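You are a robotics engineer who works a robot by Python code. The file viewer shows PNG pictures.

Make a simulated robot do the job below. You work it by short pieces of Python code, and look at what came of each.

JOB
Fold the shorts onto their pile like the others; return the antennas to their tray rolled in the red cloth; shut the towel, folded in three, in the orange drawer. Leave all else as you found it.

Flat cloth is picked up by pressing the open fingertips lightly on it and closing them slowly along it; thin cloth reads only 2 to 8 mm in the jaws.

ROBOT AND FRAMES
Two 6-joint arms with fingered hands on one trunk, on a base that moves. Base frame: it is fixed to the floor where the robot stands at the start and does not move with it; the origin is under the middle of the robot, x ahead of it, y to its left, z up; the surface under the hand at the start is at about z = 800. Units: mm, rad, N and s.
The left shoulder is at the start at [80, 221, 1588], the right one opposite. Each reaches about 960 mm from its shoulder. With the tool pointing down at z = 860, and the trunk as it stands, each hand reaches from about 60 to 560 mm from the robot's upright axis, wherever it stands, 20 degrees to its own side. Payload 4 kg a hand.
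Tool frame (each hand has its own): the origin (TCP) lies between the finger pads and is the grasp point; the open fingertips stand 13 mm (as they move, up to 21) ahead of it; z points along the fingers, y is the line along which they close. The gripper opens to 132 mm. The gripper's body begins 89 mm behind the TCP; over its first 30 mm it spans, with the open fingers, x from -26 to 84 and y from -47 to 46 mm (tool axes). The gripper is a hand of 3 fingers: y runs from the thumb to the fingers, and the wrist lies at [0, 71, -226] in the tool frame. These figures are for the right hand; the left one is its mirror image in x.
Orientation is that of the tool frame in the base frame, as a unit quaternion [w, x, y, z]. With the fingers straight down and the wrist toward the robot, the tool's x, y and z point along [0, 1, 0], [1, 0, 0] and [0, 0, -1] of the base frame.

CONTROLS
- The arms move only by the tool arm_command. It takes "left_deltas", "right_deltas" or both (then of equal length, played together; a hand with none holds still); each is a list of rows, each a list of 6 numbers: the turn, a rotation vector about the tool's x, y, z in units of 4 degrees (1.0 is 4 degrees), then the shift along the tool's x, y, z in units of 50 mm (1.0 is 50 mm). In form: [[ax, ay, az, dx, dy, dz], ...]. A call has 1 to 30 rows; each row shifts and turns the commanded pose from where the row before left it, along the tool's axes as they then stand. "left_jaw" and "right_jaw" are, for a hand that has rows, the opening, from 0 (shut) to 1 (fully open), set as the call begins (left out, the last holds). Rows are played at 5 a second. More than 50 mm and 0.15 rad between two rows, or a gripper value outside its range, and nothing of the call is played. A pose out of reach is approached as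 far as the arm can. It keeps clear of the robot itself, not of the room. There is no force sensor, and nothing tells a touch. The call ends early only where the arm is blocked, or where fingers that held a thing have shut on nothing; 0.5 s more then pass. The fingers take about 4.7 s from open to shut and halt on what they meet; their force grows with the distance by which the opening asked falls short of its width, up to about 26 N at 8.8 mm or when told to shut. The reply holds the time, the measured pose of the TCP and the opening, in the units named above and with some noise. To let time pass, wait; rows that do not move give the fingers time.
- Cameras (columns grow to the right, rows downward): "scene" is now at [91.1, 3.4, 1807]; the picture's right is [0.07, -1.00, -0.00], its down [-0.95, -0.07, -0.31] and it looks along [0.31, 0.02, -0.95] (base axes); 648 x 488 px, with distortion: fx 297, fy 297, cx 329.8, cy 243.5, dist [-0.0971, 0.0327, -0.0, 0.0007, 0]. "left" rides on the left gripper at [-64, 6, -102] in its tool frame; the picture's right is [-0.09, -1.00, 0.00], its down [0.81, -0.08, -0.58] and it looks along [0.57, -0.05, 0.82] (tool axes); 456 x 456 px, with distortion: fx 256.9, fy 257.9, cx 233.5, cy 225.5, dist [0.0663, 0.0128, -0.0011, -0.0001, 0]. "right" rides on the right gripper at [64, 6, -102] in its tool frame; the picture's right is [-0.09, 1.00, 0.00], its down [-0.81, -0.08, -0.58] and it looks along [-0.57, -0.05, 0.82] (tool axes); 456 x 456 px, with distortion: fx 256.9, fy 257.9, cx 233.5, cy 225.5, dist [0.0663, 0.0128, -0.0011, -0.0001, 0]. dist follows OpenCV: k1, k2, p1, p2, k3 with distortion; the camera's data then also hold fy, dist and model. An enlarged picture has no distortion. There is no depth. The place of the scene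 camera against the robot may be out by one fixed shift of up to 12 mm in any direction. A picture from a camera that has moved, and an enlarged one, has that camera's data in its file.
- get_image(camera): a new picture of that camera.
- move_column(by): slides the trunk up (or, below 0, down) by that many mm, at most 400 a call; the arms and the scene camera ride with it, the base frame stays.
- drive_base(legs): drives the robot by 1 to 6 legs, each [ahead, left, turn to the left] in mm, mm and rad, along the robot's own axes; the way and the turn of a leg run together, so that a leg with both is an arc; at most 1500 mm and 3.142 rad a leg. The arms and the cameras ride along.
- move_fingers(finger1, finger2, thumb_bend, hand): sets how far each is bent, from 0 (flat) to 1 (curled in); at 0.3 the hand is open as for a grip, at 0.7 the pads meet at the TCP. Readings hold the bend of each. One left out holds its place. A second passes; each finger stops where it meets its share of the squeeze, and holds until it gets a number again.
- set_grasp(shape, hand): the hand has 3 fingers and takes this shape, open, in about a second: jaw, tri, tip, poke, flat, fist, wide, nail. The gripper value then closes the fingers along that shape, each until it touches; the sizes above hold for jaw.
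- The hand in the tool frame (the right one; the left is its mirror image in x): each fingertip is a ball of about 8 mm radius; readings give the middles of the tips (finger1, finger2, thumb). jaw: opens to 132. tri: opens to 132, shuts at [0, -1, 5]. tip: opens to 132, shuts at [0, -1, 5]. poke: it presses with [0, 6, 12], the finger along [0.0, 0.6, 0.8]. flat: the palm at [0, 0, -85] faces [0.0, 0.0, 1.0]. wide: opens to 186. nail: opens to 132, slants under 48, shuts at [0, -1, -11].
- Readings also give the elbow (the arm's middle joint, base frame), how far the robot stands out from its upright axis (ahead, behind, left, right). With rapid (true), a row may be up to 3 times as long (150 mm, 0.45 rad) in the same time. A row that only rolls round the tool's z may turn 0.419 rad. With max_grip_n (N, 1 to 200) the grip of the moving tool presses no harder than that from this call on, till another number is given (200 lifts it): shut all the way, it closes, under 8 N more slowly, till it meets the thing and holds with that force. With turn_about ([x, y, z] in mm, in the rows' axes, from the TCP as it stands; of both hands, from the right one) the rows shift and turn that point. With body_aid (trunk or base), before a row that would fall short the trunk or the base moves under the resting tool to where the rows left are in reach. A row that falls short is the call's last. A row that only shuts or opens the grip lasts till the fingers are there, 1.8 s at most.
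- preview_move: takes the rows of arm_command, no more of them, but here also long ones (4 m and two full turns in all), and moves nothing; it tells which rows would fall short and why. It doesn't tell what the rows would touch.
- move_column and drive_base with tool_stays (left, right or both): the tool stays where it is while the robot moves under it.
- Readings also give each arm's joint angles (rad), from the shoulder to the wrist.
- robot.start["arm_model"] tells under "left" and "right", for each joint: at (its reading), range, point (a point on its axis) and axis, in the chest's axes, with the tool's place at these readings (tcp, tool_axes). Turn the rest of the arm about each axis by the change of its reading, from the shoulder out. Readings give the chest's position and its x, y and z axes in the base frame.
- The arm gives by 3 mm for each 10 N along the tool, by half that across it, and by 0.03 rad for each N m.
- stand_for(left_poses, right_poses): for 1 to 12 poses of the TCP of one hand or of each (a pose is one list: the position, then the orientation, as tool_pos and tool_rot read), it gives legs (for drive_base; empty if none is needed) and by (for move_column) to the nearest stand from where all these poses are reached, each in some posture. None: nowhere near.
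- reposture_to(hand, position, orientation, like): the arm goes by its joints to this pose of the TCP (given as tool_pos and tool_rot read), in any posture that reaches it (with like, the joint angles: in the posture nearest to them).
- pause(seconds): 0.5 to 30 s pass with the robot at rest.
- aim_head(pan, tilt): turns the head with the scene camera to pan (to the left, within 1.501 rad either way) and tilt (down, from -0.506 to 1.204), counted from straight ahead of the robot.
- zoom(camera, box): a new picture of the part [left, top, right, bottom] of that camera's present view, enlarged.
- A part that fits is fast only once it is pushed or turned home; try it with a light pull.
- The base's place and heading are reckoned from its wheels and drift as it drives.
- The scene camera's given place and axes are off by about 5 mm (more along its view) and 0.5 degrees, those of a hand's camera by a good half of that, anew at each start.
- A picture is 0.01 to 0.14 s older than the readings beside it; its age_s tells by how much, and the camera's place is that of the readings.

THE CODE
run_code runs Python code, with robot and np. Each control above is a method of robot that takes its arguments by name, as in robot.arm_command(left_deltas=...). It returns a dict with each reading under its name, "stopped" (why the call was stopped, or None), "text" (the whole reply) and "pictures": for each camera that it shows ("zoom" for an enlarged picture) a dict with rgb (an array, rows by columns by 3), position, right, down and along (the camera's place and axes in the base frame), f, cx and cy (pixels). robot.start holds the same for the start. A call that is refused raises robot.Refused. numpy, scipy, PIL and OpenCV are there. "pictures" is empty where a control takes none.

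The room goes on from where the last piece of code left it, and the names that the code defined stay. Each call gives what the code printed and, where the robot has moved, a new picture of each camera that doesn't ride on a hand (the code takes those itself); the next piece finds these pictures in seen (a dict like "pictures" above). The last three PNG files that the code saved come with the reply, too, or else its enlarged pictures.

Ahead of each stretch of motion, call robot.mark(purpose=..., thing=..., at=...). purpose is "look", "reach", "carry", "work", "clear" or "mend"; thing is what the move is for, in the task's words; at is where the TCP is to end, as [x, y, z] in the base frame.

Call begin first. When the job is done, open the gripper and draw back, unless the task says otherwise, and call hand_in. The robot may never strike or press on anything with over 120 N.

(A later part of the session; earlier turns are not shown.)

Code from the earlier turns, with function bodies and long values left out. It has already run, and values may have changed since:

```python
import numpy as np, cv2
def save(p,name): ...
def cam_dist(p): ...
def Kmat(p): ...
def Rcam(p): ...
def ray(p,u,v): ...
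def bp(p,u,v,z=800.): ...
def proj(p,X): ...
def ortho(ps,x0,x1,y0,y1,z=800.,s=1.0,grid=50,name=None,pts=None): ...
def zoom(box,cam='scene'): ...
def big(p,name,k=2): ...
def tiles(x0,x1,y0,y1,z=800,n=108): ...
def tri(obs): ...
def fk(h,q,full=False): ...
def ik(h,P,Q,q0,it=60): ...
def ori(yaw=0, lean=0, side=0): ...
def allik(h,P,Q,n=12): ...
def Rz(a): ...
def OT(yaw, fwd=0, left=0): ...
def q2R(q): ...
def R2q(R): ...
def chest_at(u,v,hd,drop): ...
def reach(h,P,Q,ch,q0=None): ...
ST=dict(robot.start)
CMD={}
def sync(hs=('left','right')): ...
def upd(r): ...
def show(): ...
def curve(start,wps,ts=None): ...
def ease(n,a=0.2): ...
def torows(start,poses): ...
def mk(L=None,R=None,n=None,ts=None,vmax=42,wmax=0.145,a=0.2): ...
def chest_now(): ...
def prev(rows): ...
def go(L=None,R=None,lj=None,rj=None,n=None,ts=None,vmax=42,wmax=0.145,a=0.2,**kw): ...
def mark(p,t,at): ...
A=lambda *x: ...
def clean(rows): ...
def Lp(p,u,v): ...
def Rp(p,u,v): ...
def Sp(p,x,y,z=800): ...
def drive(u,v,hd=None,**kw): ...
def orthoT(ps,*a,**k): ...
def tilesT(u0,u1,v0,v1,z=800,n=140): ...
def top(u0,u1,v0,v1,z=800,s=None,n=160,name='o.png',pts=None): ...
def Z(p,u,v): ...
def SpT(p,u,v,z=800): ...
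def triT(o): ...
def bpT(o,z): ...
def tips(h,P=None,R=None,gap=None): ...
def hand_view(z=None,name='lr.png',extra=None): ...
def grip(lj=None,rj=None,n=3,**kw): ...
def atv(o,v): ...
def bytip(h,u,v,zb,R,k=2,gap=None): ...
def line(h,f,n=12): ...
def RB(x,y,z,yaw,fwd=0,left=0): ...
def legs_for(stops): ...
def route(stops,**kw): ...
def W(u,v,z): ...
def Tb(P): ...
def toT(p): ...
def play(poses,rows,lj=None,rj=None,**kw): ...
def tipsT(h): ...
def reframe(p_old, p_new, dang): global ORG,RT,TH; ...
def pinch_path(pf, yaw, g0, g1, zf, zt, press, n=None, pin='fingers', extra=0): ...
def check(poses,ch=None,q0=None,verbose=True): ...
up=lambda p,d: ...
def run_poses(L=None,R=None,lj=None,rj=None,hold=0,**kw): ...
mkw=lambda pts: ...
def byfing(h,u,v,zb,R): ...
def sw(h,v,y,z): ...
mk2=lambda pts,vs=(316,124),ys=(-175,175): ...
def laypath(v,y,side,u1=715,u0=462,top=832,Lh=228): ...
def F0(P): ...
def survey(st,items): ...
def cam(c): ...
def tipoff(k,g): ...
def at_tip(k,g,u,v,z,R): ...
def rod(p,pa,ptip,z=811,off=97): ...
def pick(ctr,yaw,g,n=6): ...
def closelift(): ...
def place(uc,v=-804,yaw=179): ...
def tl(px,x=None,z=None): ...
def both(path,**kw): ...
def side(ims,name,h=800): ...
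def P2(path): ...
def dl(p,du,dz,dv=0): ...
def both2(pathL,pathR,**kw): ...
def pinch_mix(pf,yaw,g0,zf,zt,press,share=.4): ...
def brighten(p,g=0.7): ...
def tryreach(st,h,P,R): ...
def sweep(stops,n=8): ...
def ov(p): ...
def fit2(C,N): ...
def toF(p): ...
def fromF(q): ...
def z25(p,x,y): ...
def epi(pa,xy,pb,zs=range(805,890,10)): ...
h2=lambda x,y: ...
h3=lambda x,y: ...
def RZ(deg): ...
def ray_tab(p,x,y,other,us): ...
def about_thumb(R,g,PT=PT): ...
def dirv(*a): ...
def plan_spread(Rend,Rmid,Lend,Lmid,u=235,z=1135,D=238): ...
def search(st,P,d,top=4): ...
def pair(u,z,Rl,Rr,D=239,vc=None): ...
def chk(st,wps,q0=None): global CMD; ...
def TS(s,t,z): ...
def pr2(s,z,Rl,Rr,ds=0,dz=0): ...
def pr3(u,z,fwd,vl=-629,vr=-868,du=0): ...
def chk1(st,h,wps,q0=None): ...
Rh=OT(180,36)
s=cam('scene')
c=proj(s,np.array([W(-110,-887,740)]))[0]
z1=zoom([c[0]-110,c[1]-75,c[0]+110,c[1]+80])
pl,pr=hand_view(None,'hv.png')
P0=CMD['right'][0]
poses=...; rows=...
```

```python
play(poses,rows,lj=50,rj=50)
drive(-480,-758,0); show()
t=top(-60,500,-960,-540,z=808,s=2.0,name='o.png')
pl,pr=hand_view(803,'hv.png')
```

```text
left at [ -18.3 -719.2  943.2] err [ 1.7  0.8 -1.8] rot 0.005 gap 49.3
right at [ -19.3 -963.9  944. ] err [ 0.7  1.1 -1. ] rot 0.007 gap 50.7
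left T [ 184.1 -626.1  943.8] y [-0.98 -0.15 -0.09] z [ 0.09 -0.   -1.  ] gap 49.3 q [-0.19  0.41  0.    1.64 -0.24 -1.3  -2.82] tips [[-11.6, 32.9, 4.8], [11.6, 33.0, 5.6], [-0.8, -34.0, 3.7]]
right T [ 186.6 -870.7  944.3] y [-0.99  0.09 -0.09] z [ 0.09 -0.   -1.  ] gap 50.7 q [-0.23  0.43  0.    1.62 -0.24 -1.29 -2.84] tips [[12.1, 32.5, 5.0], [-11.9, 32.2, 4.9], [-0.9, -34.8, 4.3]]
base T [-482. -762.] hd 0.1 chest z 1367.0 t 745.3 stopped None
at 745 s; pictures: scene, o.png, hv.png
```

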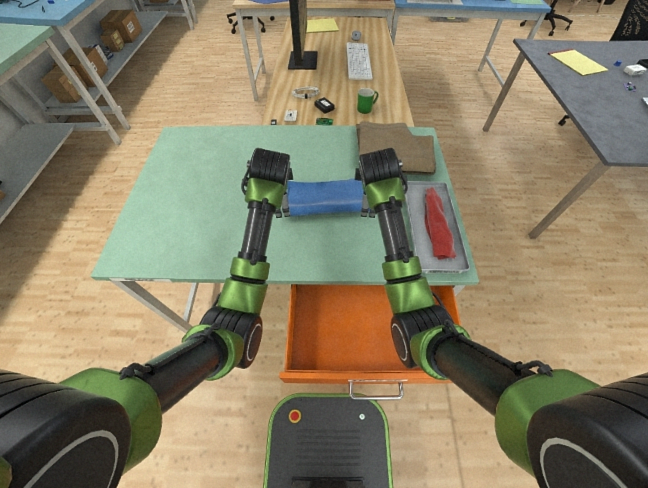

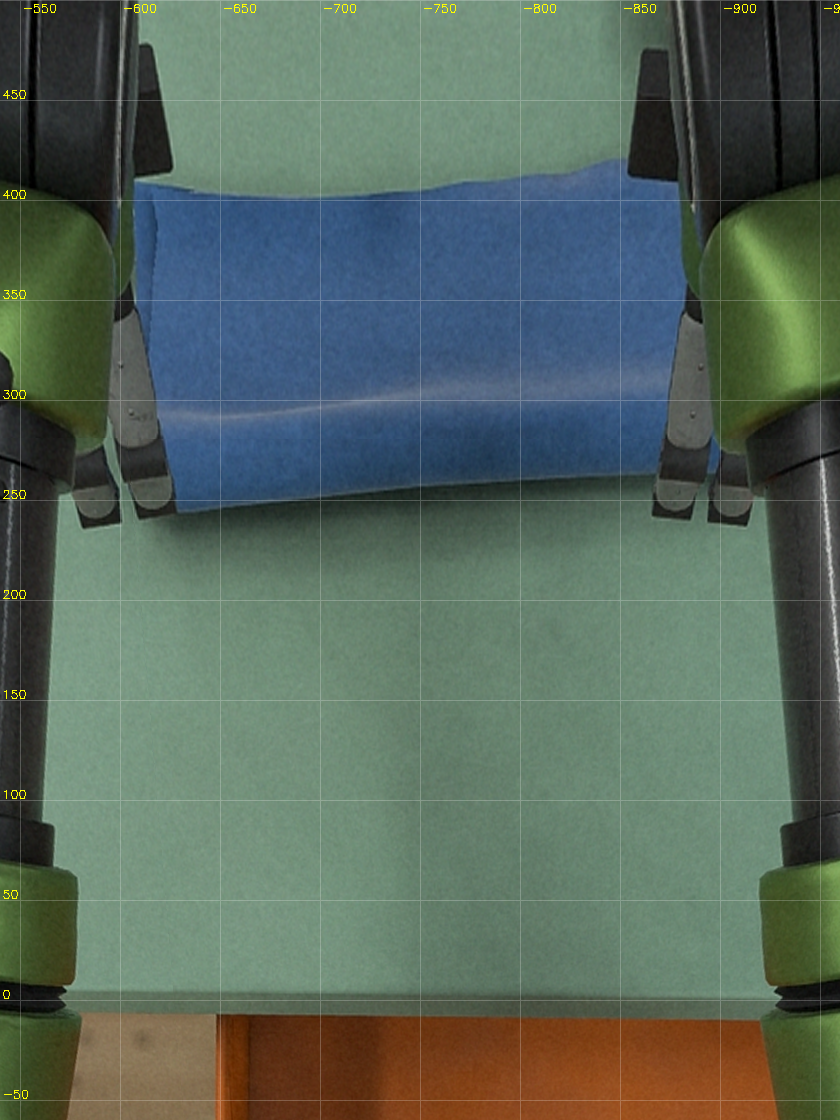

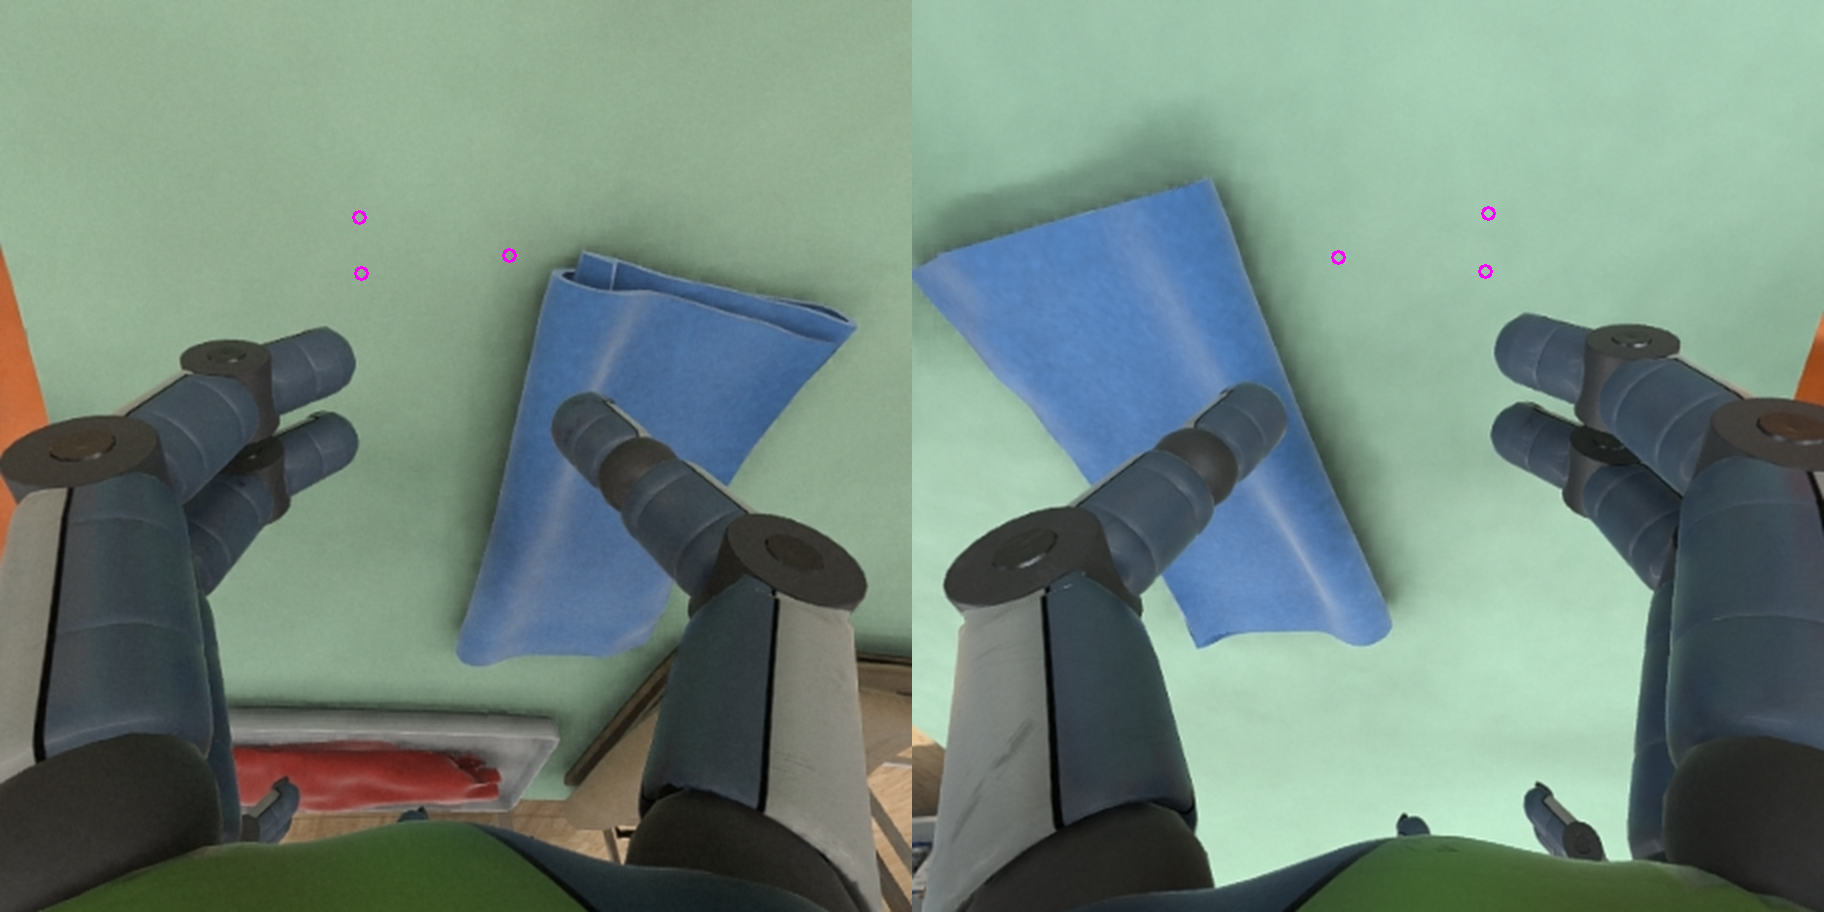

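```python
show()
pl,pr=hand_view(812,'hv.png')
```

```text
left T [ 184.1 -626.1  943.8] y [-0.98 -0.15 -0.09] z [ 0.09 -0.   -1.  ] gap 49.3 q [-0.19  0.41  0.    1.64 -0.24 -1.3  -2.82] tips [[-11.6, 32.9, 4.8], [11.6, 33.0, 5.6], [-0.8, -34.0, 3.7]]
right T [ 186.6 -870.7  944.3] y [-0.99  0.09 -0.09] z [ 0.09 -0.   -1.  ] gap 50.7 q [-0.23  0.43  0.    1.62 -0.24 -1.29 -2.84] tips [[12.1, 32.5, 5.0], [-11.9, 32.2, 4.9], [-0.9, -34.8, 4.3]]
base T [-482. -762.] hd 0.1 chest z 1367.0 t 745.3 stopped None
at 745 s; pictures: hv.png
```

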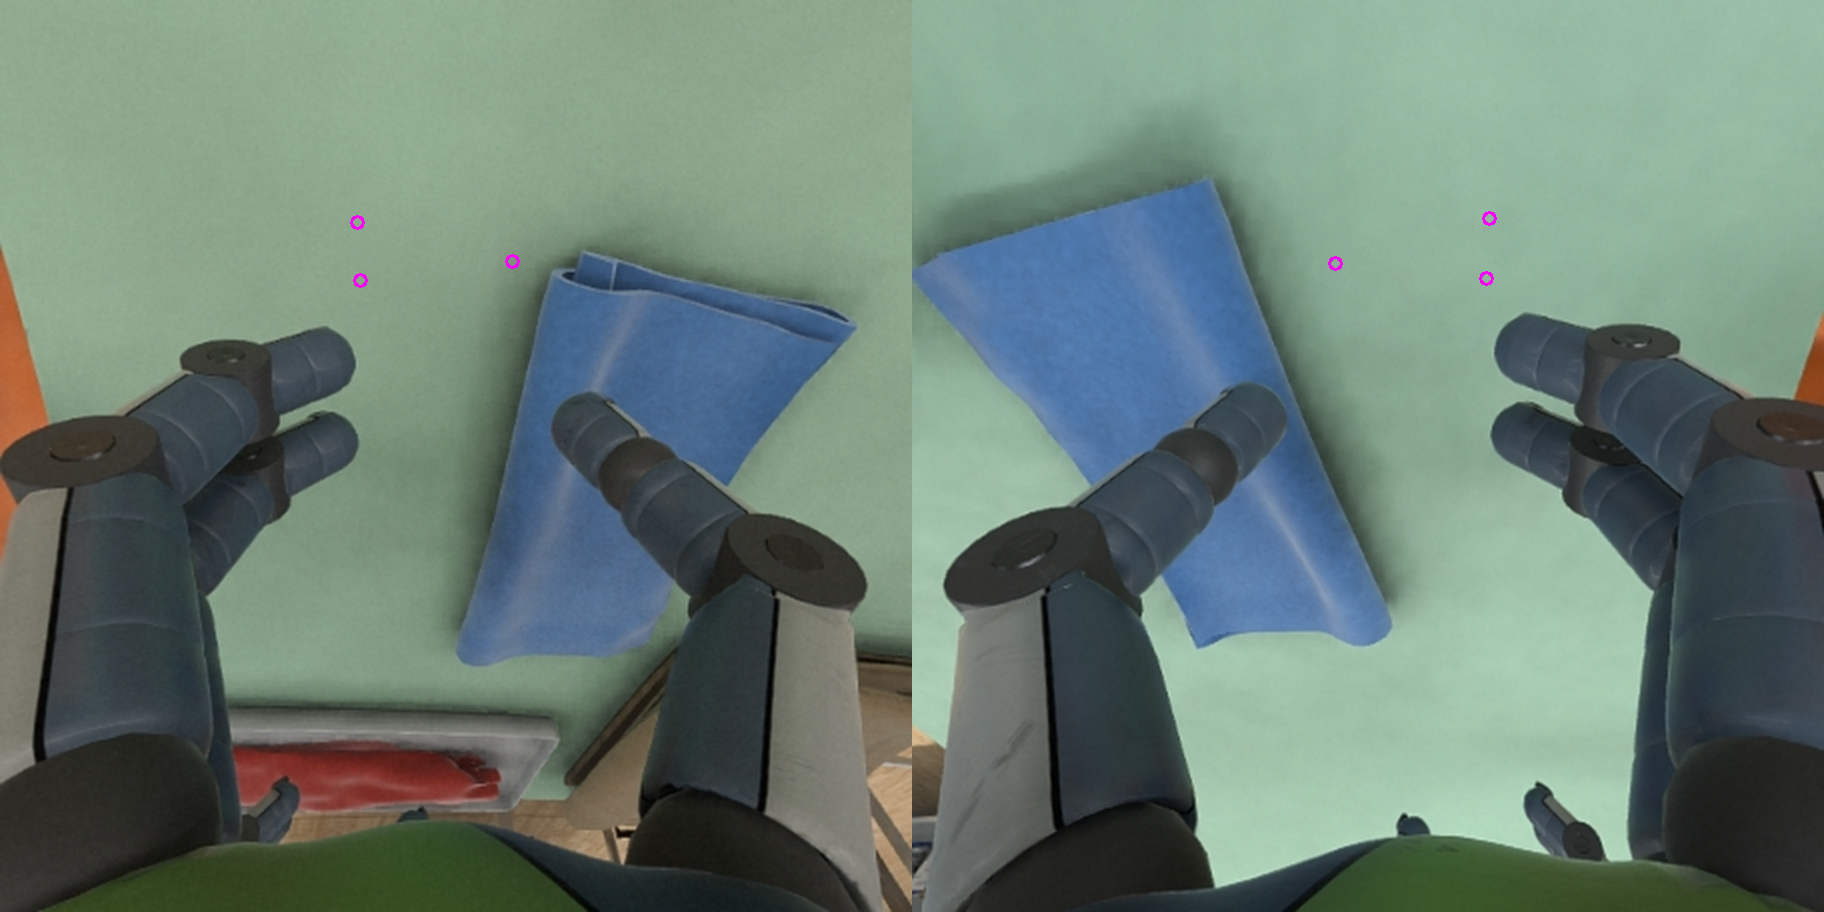

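```python
p=cam('scene'); big(p,'s.png',2)
z1=zoom([260,105,440,195],'left'); big(z1,'z1.png',2)
top(150,520,-1000,-520,z=812,name='o.png')
for nm,x,y,z in [('near-left',552,272,812),('inner',583,252,806),('inner2',615,262,810),('far-left',855,325,808),('topflap far',838,342,812),('near right',460,655,812)]:
    print(nm,bpT(Lp(pl,x,y),z).round(0))
for nm,x,y,z in [('near-right',1212,180,812),('near-left',1390,625,812),('far-right',912,268,812)]:
    print(nm,bpT(Rp(pr,x,y),z).round(0))
```

```text
near-left [ 237. -620.  812.]
inner [ 250. -611.  806.]
inner2 [ 264. -611.  810.]
far-left [ 398. -616.  808.]
topflap far [ 392. -624.  812.]
near right [ 266. -917.  812.]
near-right [ 265. -913.  812.]
near-left [ 243. -613.  812.]
far-right [ 419. -898.  812.]
at 745 s; pictures: s.png, z1.png, o.png
```

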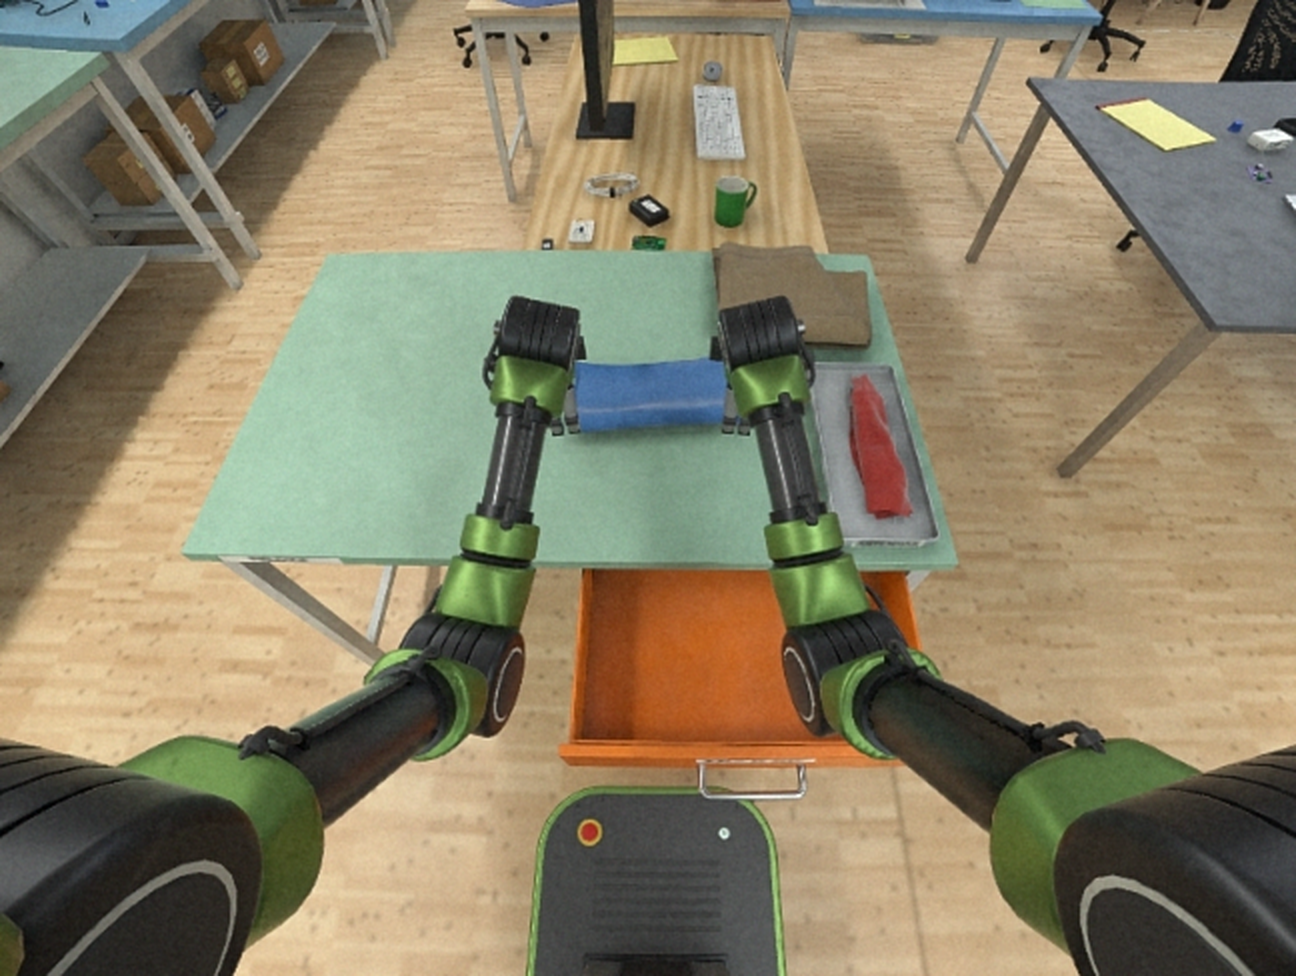

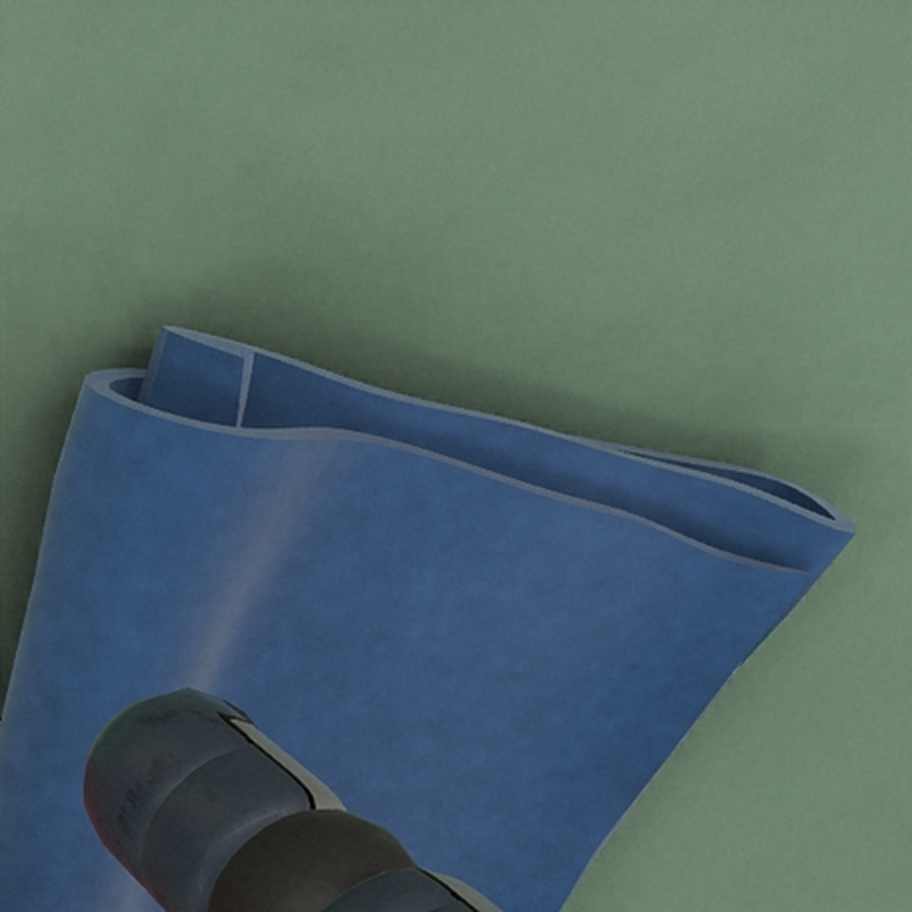

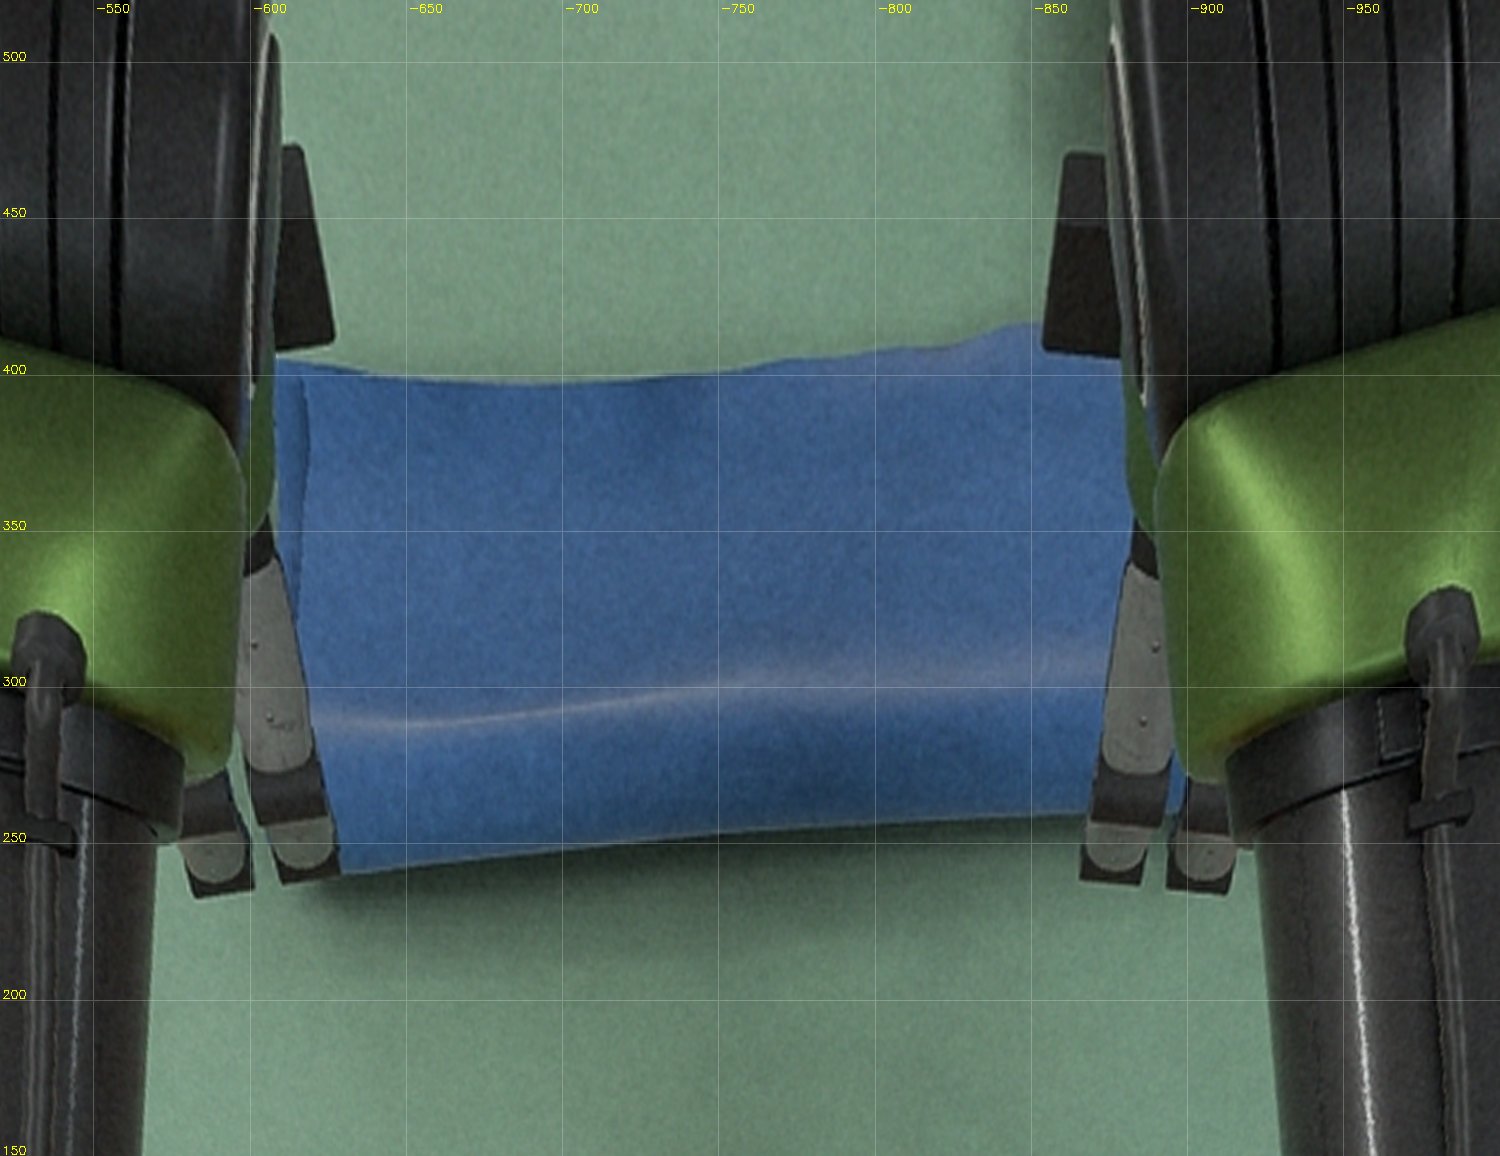

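```python
PL=pinch_path((291,-648),-175.5,46,8,801.4,811,2.5,pin='thumb')
PR=pinch_path((309,-876),179,46,8,801.4,811,2.5,pin='thumb')
print(len(PL),[Tb(p[0]).round(1) for p in (PL[0],PL[-1],PR[0],PR[-1])])
poses,rows=mk(L=[up(PL[0],35),PL[0],PL[-1]],R=[up(PR[0],35),PR[0],PR[-1]])
print(check(poses))
for st in [(-660,-880,0,220),(-660,-880,0,280),(-700,-880,0,280),(-620,-880,0,280)]:
    survey(st,[('hi','left',W(-40,-766,900),OT(-177)),('touch','left',W(-50,-766,800),OT(-177)),('low','left',W(-160,-766,685),OT(-177)),('hi','right',W(-40,-994,900),OT(177)),('low','right',W(-160,-994,685),OT(177))])
```

```text
8 [array([ 258.9, -650.5,  816.1]), array([ 277.5, -649.1,  817.4]), array([ 276.8, -875.4,  816.1]), array([ 295.4, -875.8,  817.4])]
left n 7 maxerr 0.0 bad [] margins [1.66 1.6  0.93 2.48 0.77 0.19] step 0.16 min|j6| 0.66 joint-table 221 end [-0.21  0.57  0.    0.97 -0.38 -0.66 -2.66]
right n 7 maxerr 0.0 bad [] margins [1.65 1.54 0.83 2.57 0.78 0.14] step 0.17 min|j6| 0.59 joint-table 221 end [-0.18  0.63  0.    0.86 -0.29 -0.59 -2.77]
arm-arm 215
{'left': array([-0.20804329,  0.56792548,  0.        ,  0.96637529, -0.3785892 ,
       -0.65913601, -2.66312908]), 'right': array([-0.18413944,  0.62914201,  0.        ,  0.86066861, -0.29330053,
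       -0.58929846, -2.77364793])}
(-660, -880, 0, 220)
  hi         left  err 0 minmargin 0.13 (j6) [-0.23  0.31  0.    1.68 -0.18 -1.31 -2.88] wrist [ 542.  113. -242.]
  touch      left  err 0 minmargin 0.19 (j6) [-0.23  0.24  0.    1.48 -0.21 -1.05 -2.82] wrist [ 533.  113. -342.]
  low        left  err 0 minmargin 0.36 (j6) [-0.3  -0.03  0.    1.47 -0.32 -0.8  -2.64] wrist [ 423.  113. -457.]
  hi         right err 0 minmargin 0.14 (j6) [-0.24  0.31  0.    1.67 -0.19 -1.31 -2.87] wrist [ 542. -107. -242.]
  low        right err 0 minmargin 0.38 (j6) [-0.32 -0.02  0.    1.46 -0.33 -0.81 -2.62] wrist [ 422. -107. -457.]
(-660, -880, 0, 280)
  hi         left  err 0 minmargin 0.10 (j6) [-0.23  0.37  0.    1.78 -0.18 -1.47 -2.91] wrist [ 542.  113. -182.]
  touch      left  err 0 minmargin 0.15 (j6) [-0.23  0.26  0.    1.63 -0.19 -1.22 -2.85] wrist [ 533.  113. -282.]
  low        left  err 0 minmargin 0.29 (j6) [-0.3  -0.05  0.    1.67 -0.27 -0.97 -2.71] wrist [ 423.  113. -397.]
  hi         right err 0 minmargin 0.11 (j6) [-0.24  0.37  0.    1.77 -0.19 -1.47 -2.9 ] wrist [ 542. -107. -182.]
  low        right err 0 minmargin 0.31 (j6) [-0.32 -0.05  0.    1.67 -0.28 -0.98 -2.69] wrist [ 422. -107. -397.]
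(-700, -880, 0, 280)
  hi         left  err 0 minmargin 0.09 (j6) [-0.21  0.46  0.    1.63 -0.17 -1.41 -2.91] wrist [ 582.  113. -182.]
  touch      left  err 0 minmargin 0.14 (j6) [-0.21  0.36  0.    1.48 -0.19 -1.17 -2.86] wrist [ 573.  113. -282.]
  low        left  err 0 minmargin 0.26 (j6) [-0.27  0.05  0.    1.56 -0.25 -0.95 -2.74] wrist [ 463.  113. -397.]
  hi         right err 0 minmargin 0.10 (j6) [-0.22  0.46  0.    1.62 -0.18 -1.41 -2.9 ] wrist [ 582. -107. -182.]
  low        right err 0 minmargin 0.28 (j6) [-0.29  0.05  0.    1.55 -0.26 -0.96 -2.72] wrist [ 462. -107. -397.]
(-620, -880, 0, 280)
  hi         left  err 0 minmargin 0.10 (j6) [-0.25  0.28  0.    1.91 -0.19 -1.52 -2.9 ] wrist [ 502.  113. -182.]
  touch      left  err 0 minmargin 0.16 (j6) [-0.25  0.15  0.    1.77 -0.21 -1.26 -2.84] wrist [ 493.  113. -282.]
  low        left  err 0 minmargin 0.34 (j6) [-0.34 -0.15  0.    1.77 -0.3  -0.98 -2.67] wrist [ 383.  113. -397.]
  hi         right err 0 minmargin 0.11 (j6) [-0.26  0.28  0.    1.91 -0.2  -1.52 -2.89] wrist [ 502. -107. -182.]
  low        right err 0 minmargin 0.35 (j6) [-0.35 -0.15  0.    1.77 -0.31 -0.99 -2.65] wrist [ 382. -107. -397.]
at 745 s; pictures: none, as the robot has not moved
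```

```python
PR=pinch_path((309,-876),182,46,8,801.4,811,2.5,pin='thumb')
mark('reach','towel',PL[0][0])
go(L=[up(PL[0],32)],R=[up(PR[0],32)],lj=46,rj=46)
pl,pr=hand_view(810,'hv.png')
print(tipsT('left'),tipsT('right'))
```

```text
left at [ 259.3 -650.1  847.6] err [ 0.4  0.4 -0.5] rot 0.001 gap 45.4
right at [ 276.9 -877.1  847.7] err [ 0.1  0.  -0.4] rot 0.003 gap 45.1
[[ 228.3 -640.5  837.7]
 [ 230.4 -663.8  838.9]
 [ 291.3 -647.3  847.9]] [[ 247.9 -890.   837.3]
 [ 247.2 -866.   837.8]
 [ 309.3 -876.4  848.5]]
at 747 s; pictures: scene, hv.png
```

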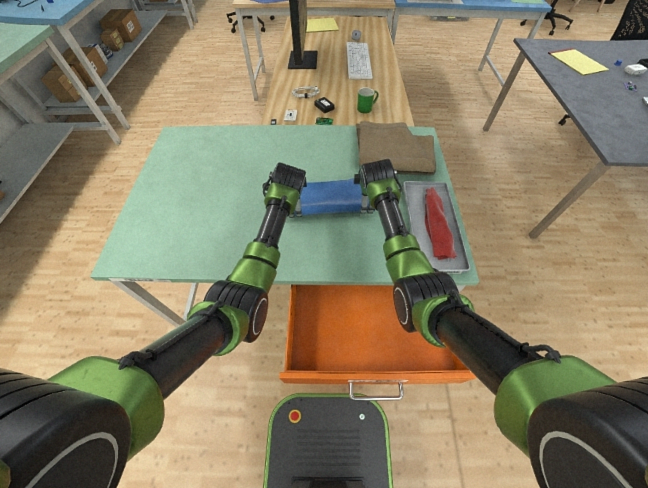

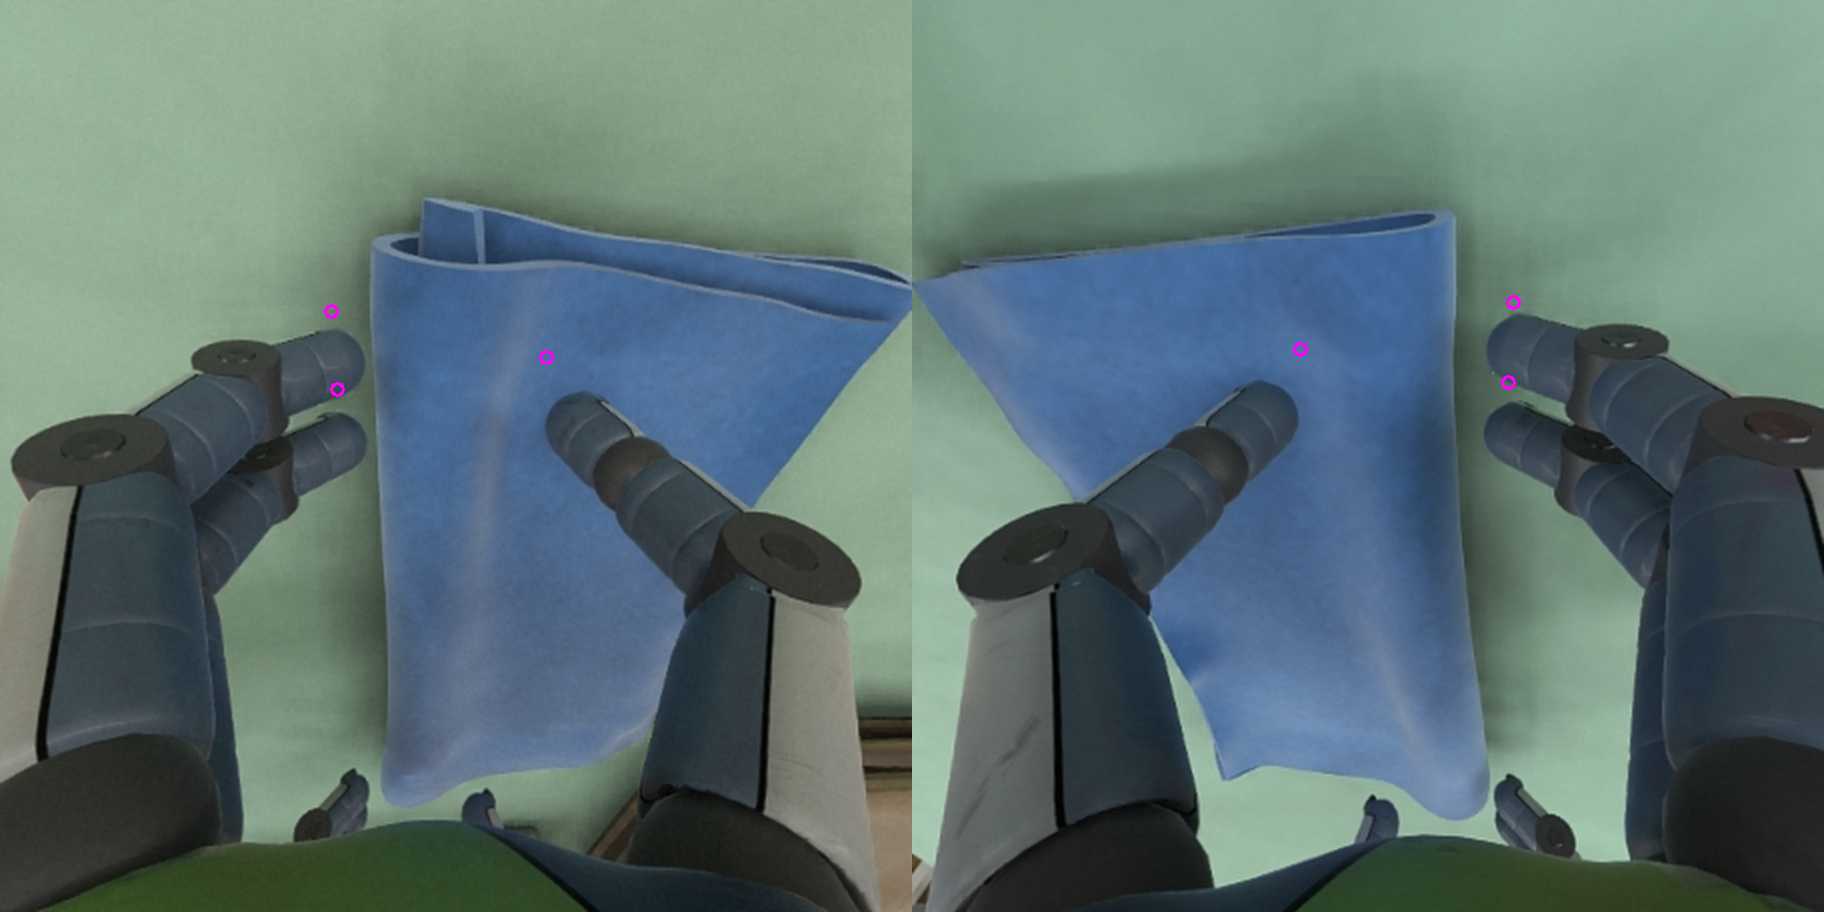

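```python
PR=pinch_path((312,-875),182,46,8,801.4,811,2.5,pin='thumb')
go(L=[PL[0]],R=[PR[0]],n=6)
run_poses(L=PL[1:],R=PR[1:],lj=0,rj=0,hold=3)
pl,pr=hand_view(None,'hv.png'); show()
```

```text
left at [ 259.2 -650.7  818.4] err [ 0.3 -0.1  2.3] rot 0.006 gap 45.9
right at [ 280.3 -876.2  818.5] err [ 0.5 -0.   2.4] rot 0.002 gap 46.2
left at [ 277.6 -649.   817.7] err [0.1 0.1 0.3] rot 0.005 gap 6.7
right at [ 298.8 -874.2  818.9] err [0.3 1.3 1.5] rot 0.007 gap 7.8
left T [ 277.6 -649.   817.7] y [-0.97 -0.07 -0.23] z [ 0.23  0.02 -0.97] gap 6.7 q [-0.21  0.56  0.    0.99 -0.38 -0.67 -2.67] tips [[-11.7, 4.8, 6.3], [12.3, 4.9, 6.6], [0.8, -23.3, 5.3]]
right T [ 298.8 -874.2  818.9] y [-0.97 -0.03 -0.24] z [ 0.24  0.01 -0.97] gap 7.8 q [-0.18  0.62  0.    0.88 -0.2  -0.58 -2.88] tips [[11.6, 9.8, 6.8], [-12.5, 11.6, 6.3], [-0.1, -18.9, 5.2]]
base T [-482. -762.] hd 0.1 chest z 1367.0 t 750.9 stopped None
at 751 s; pictures: scene, hv.png
```

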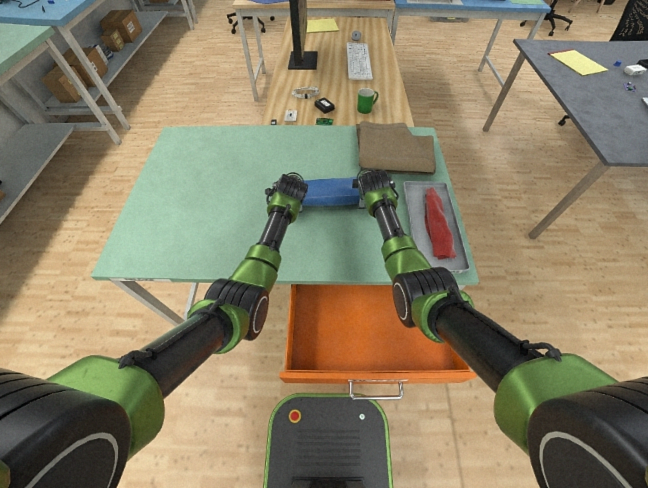

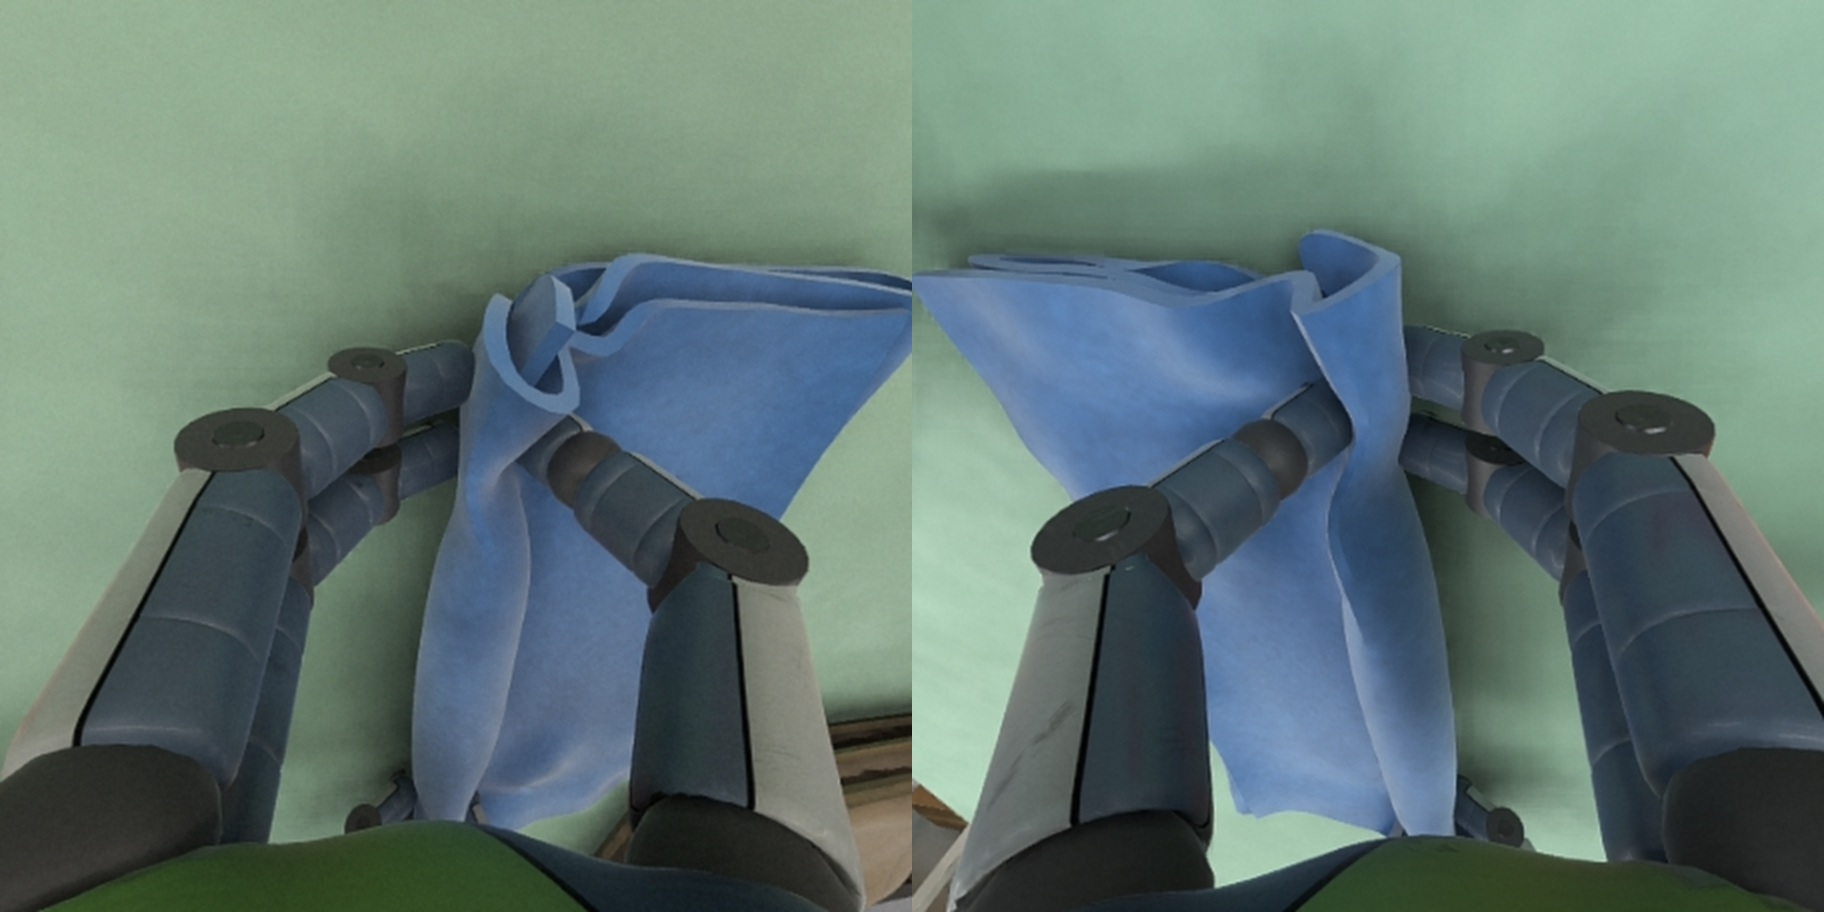

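```python
Rl=OT(-177,4); Rr=OT(178,4)
Lw=[(W(262,-649,880),OT(-176,10)),(W(205,-648.5,945),OT(-177,6)),(W(140,-648,975),Rl)]
Rw=[(W(278,-875,880),OT(181,10)),(W(212,-875.5,945),OT(179,6)),(W(140,-875.5,975),Rr)]
poses,rows=mk(L=Lw,R=Rw,vmax=20); print(len(rows['left'])); check(poses)
mark('carry','towel',W(-160,-766,688))
play(poses,rows)
pl,pr=hand_view(None,'hv.png'); show()
z=zoom([250,170,430,305],'scene'); big(z,'z1.png',2)
```

```text
15
left n 15 maxerr 0.1 bad [] margins [1.63 1.52 0.75 2.5  0.57 0.1 ] step 0.07 min|j6| 0.68 joint-table 227 end [-0.24  0.37  0.    1.81 -0.2  -1.44 -2.9 ]
right n 15 maxerr 0.1 bad [] margins [1.64 1.52 0.75 2.66 0.57 0.07] step 0.08 min|j6| 0.60 joint-table 227 end [-0.23  0.36  0.    1.82 -0.18 -1.43 -2.92]
arm-arm 221
left at [ 140.5 -648.5  974.1] err [ 0.5 -0.5 -0.9] rot 0.002 gap 7.0
right at [ 140.1 -875.3  974.4] err [ 0.1  0.2 -0.6] rot 0.003 gap 8.4
left T [ 140.5 -648.5  974.1] y [-1.   -0.05 -0.07] z [ 0.07 -0.   -1.  ] gap 7.0 q [-0.24  0.36  0.    1.83 -0.2  -1.44 -2.9 ] tips [[-11.4, 3.5, 5.2], [12.0, 2.9, 4.7], [-0.8, -17.8, 3.5]]
right T [ 140.1 -875.3  974.4] y [-1.    0.04 -0.07] z [ 0.07  0.   -1.  ] gap 8.4 q [-0.24  0.36  0.    1.83 -0.19 -1.44 -2.92] tips [[12.0, 7.2, 5.3], [-11.8, 6.8, 6.1], [-0.4, -15.2, 3.2]]
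base T [-482. -762.] hd 0.1 chest z 1367.0 t 754.9 stopped None
at 757 s; pictures: scene, hv.png, z1.png
```

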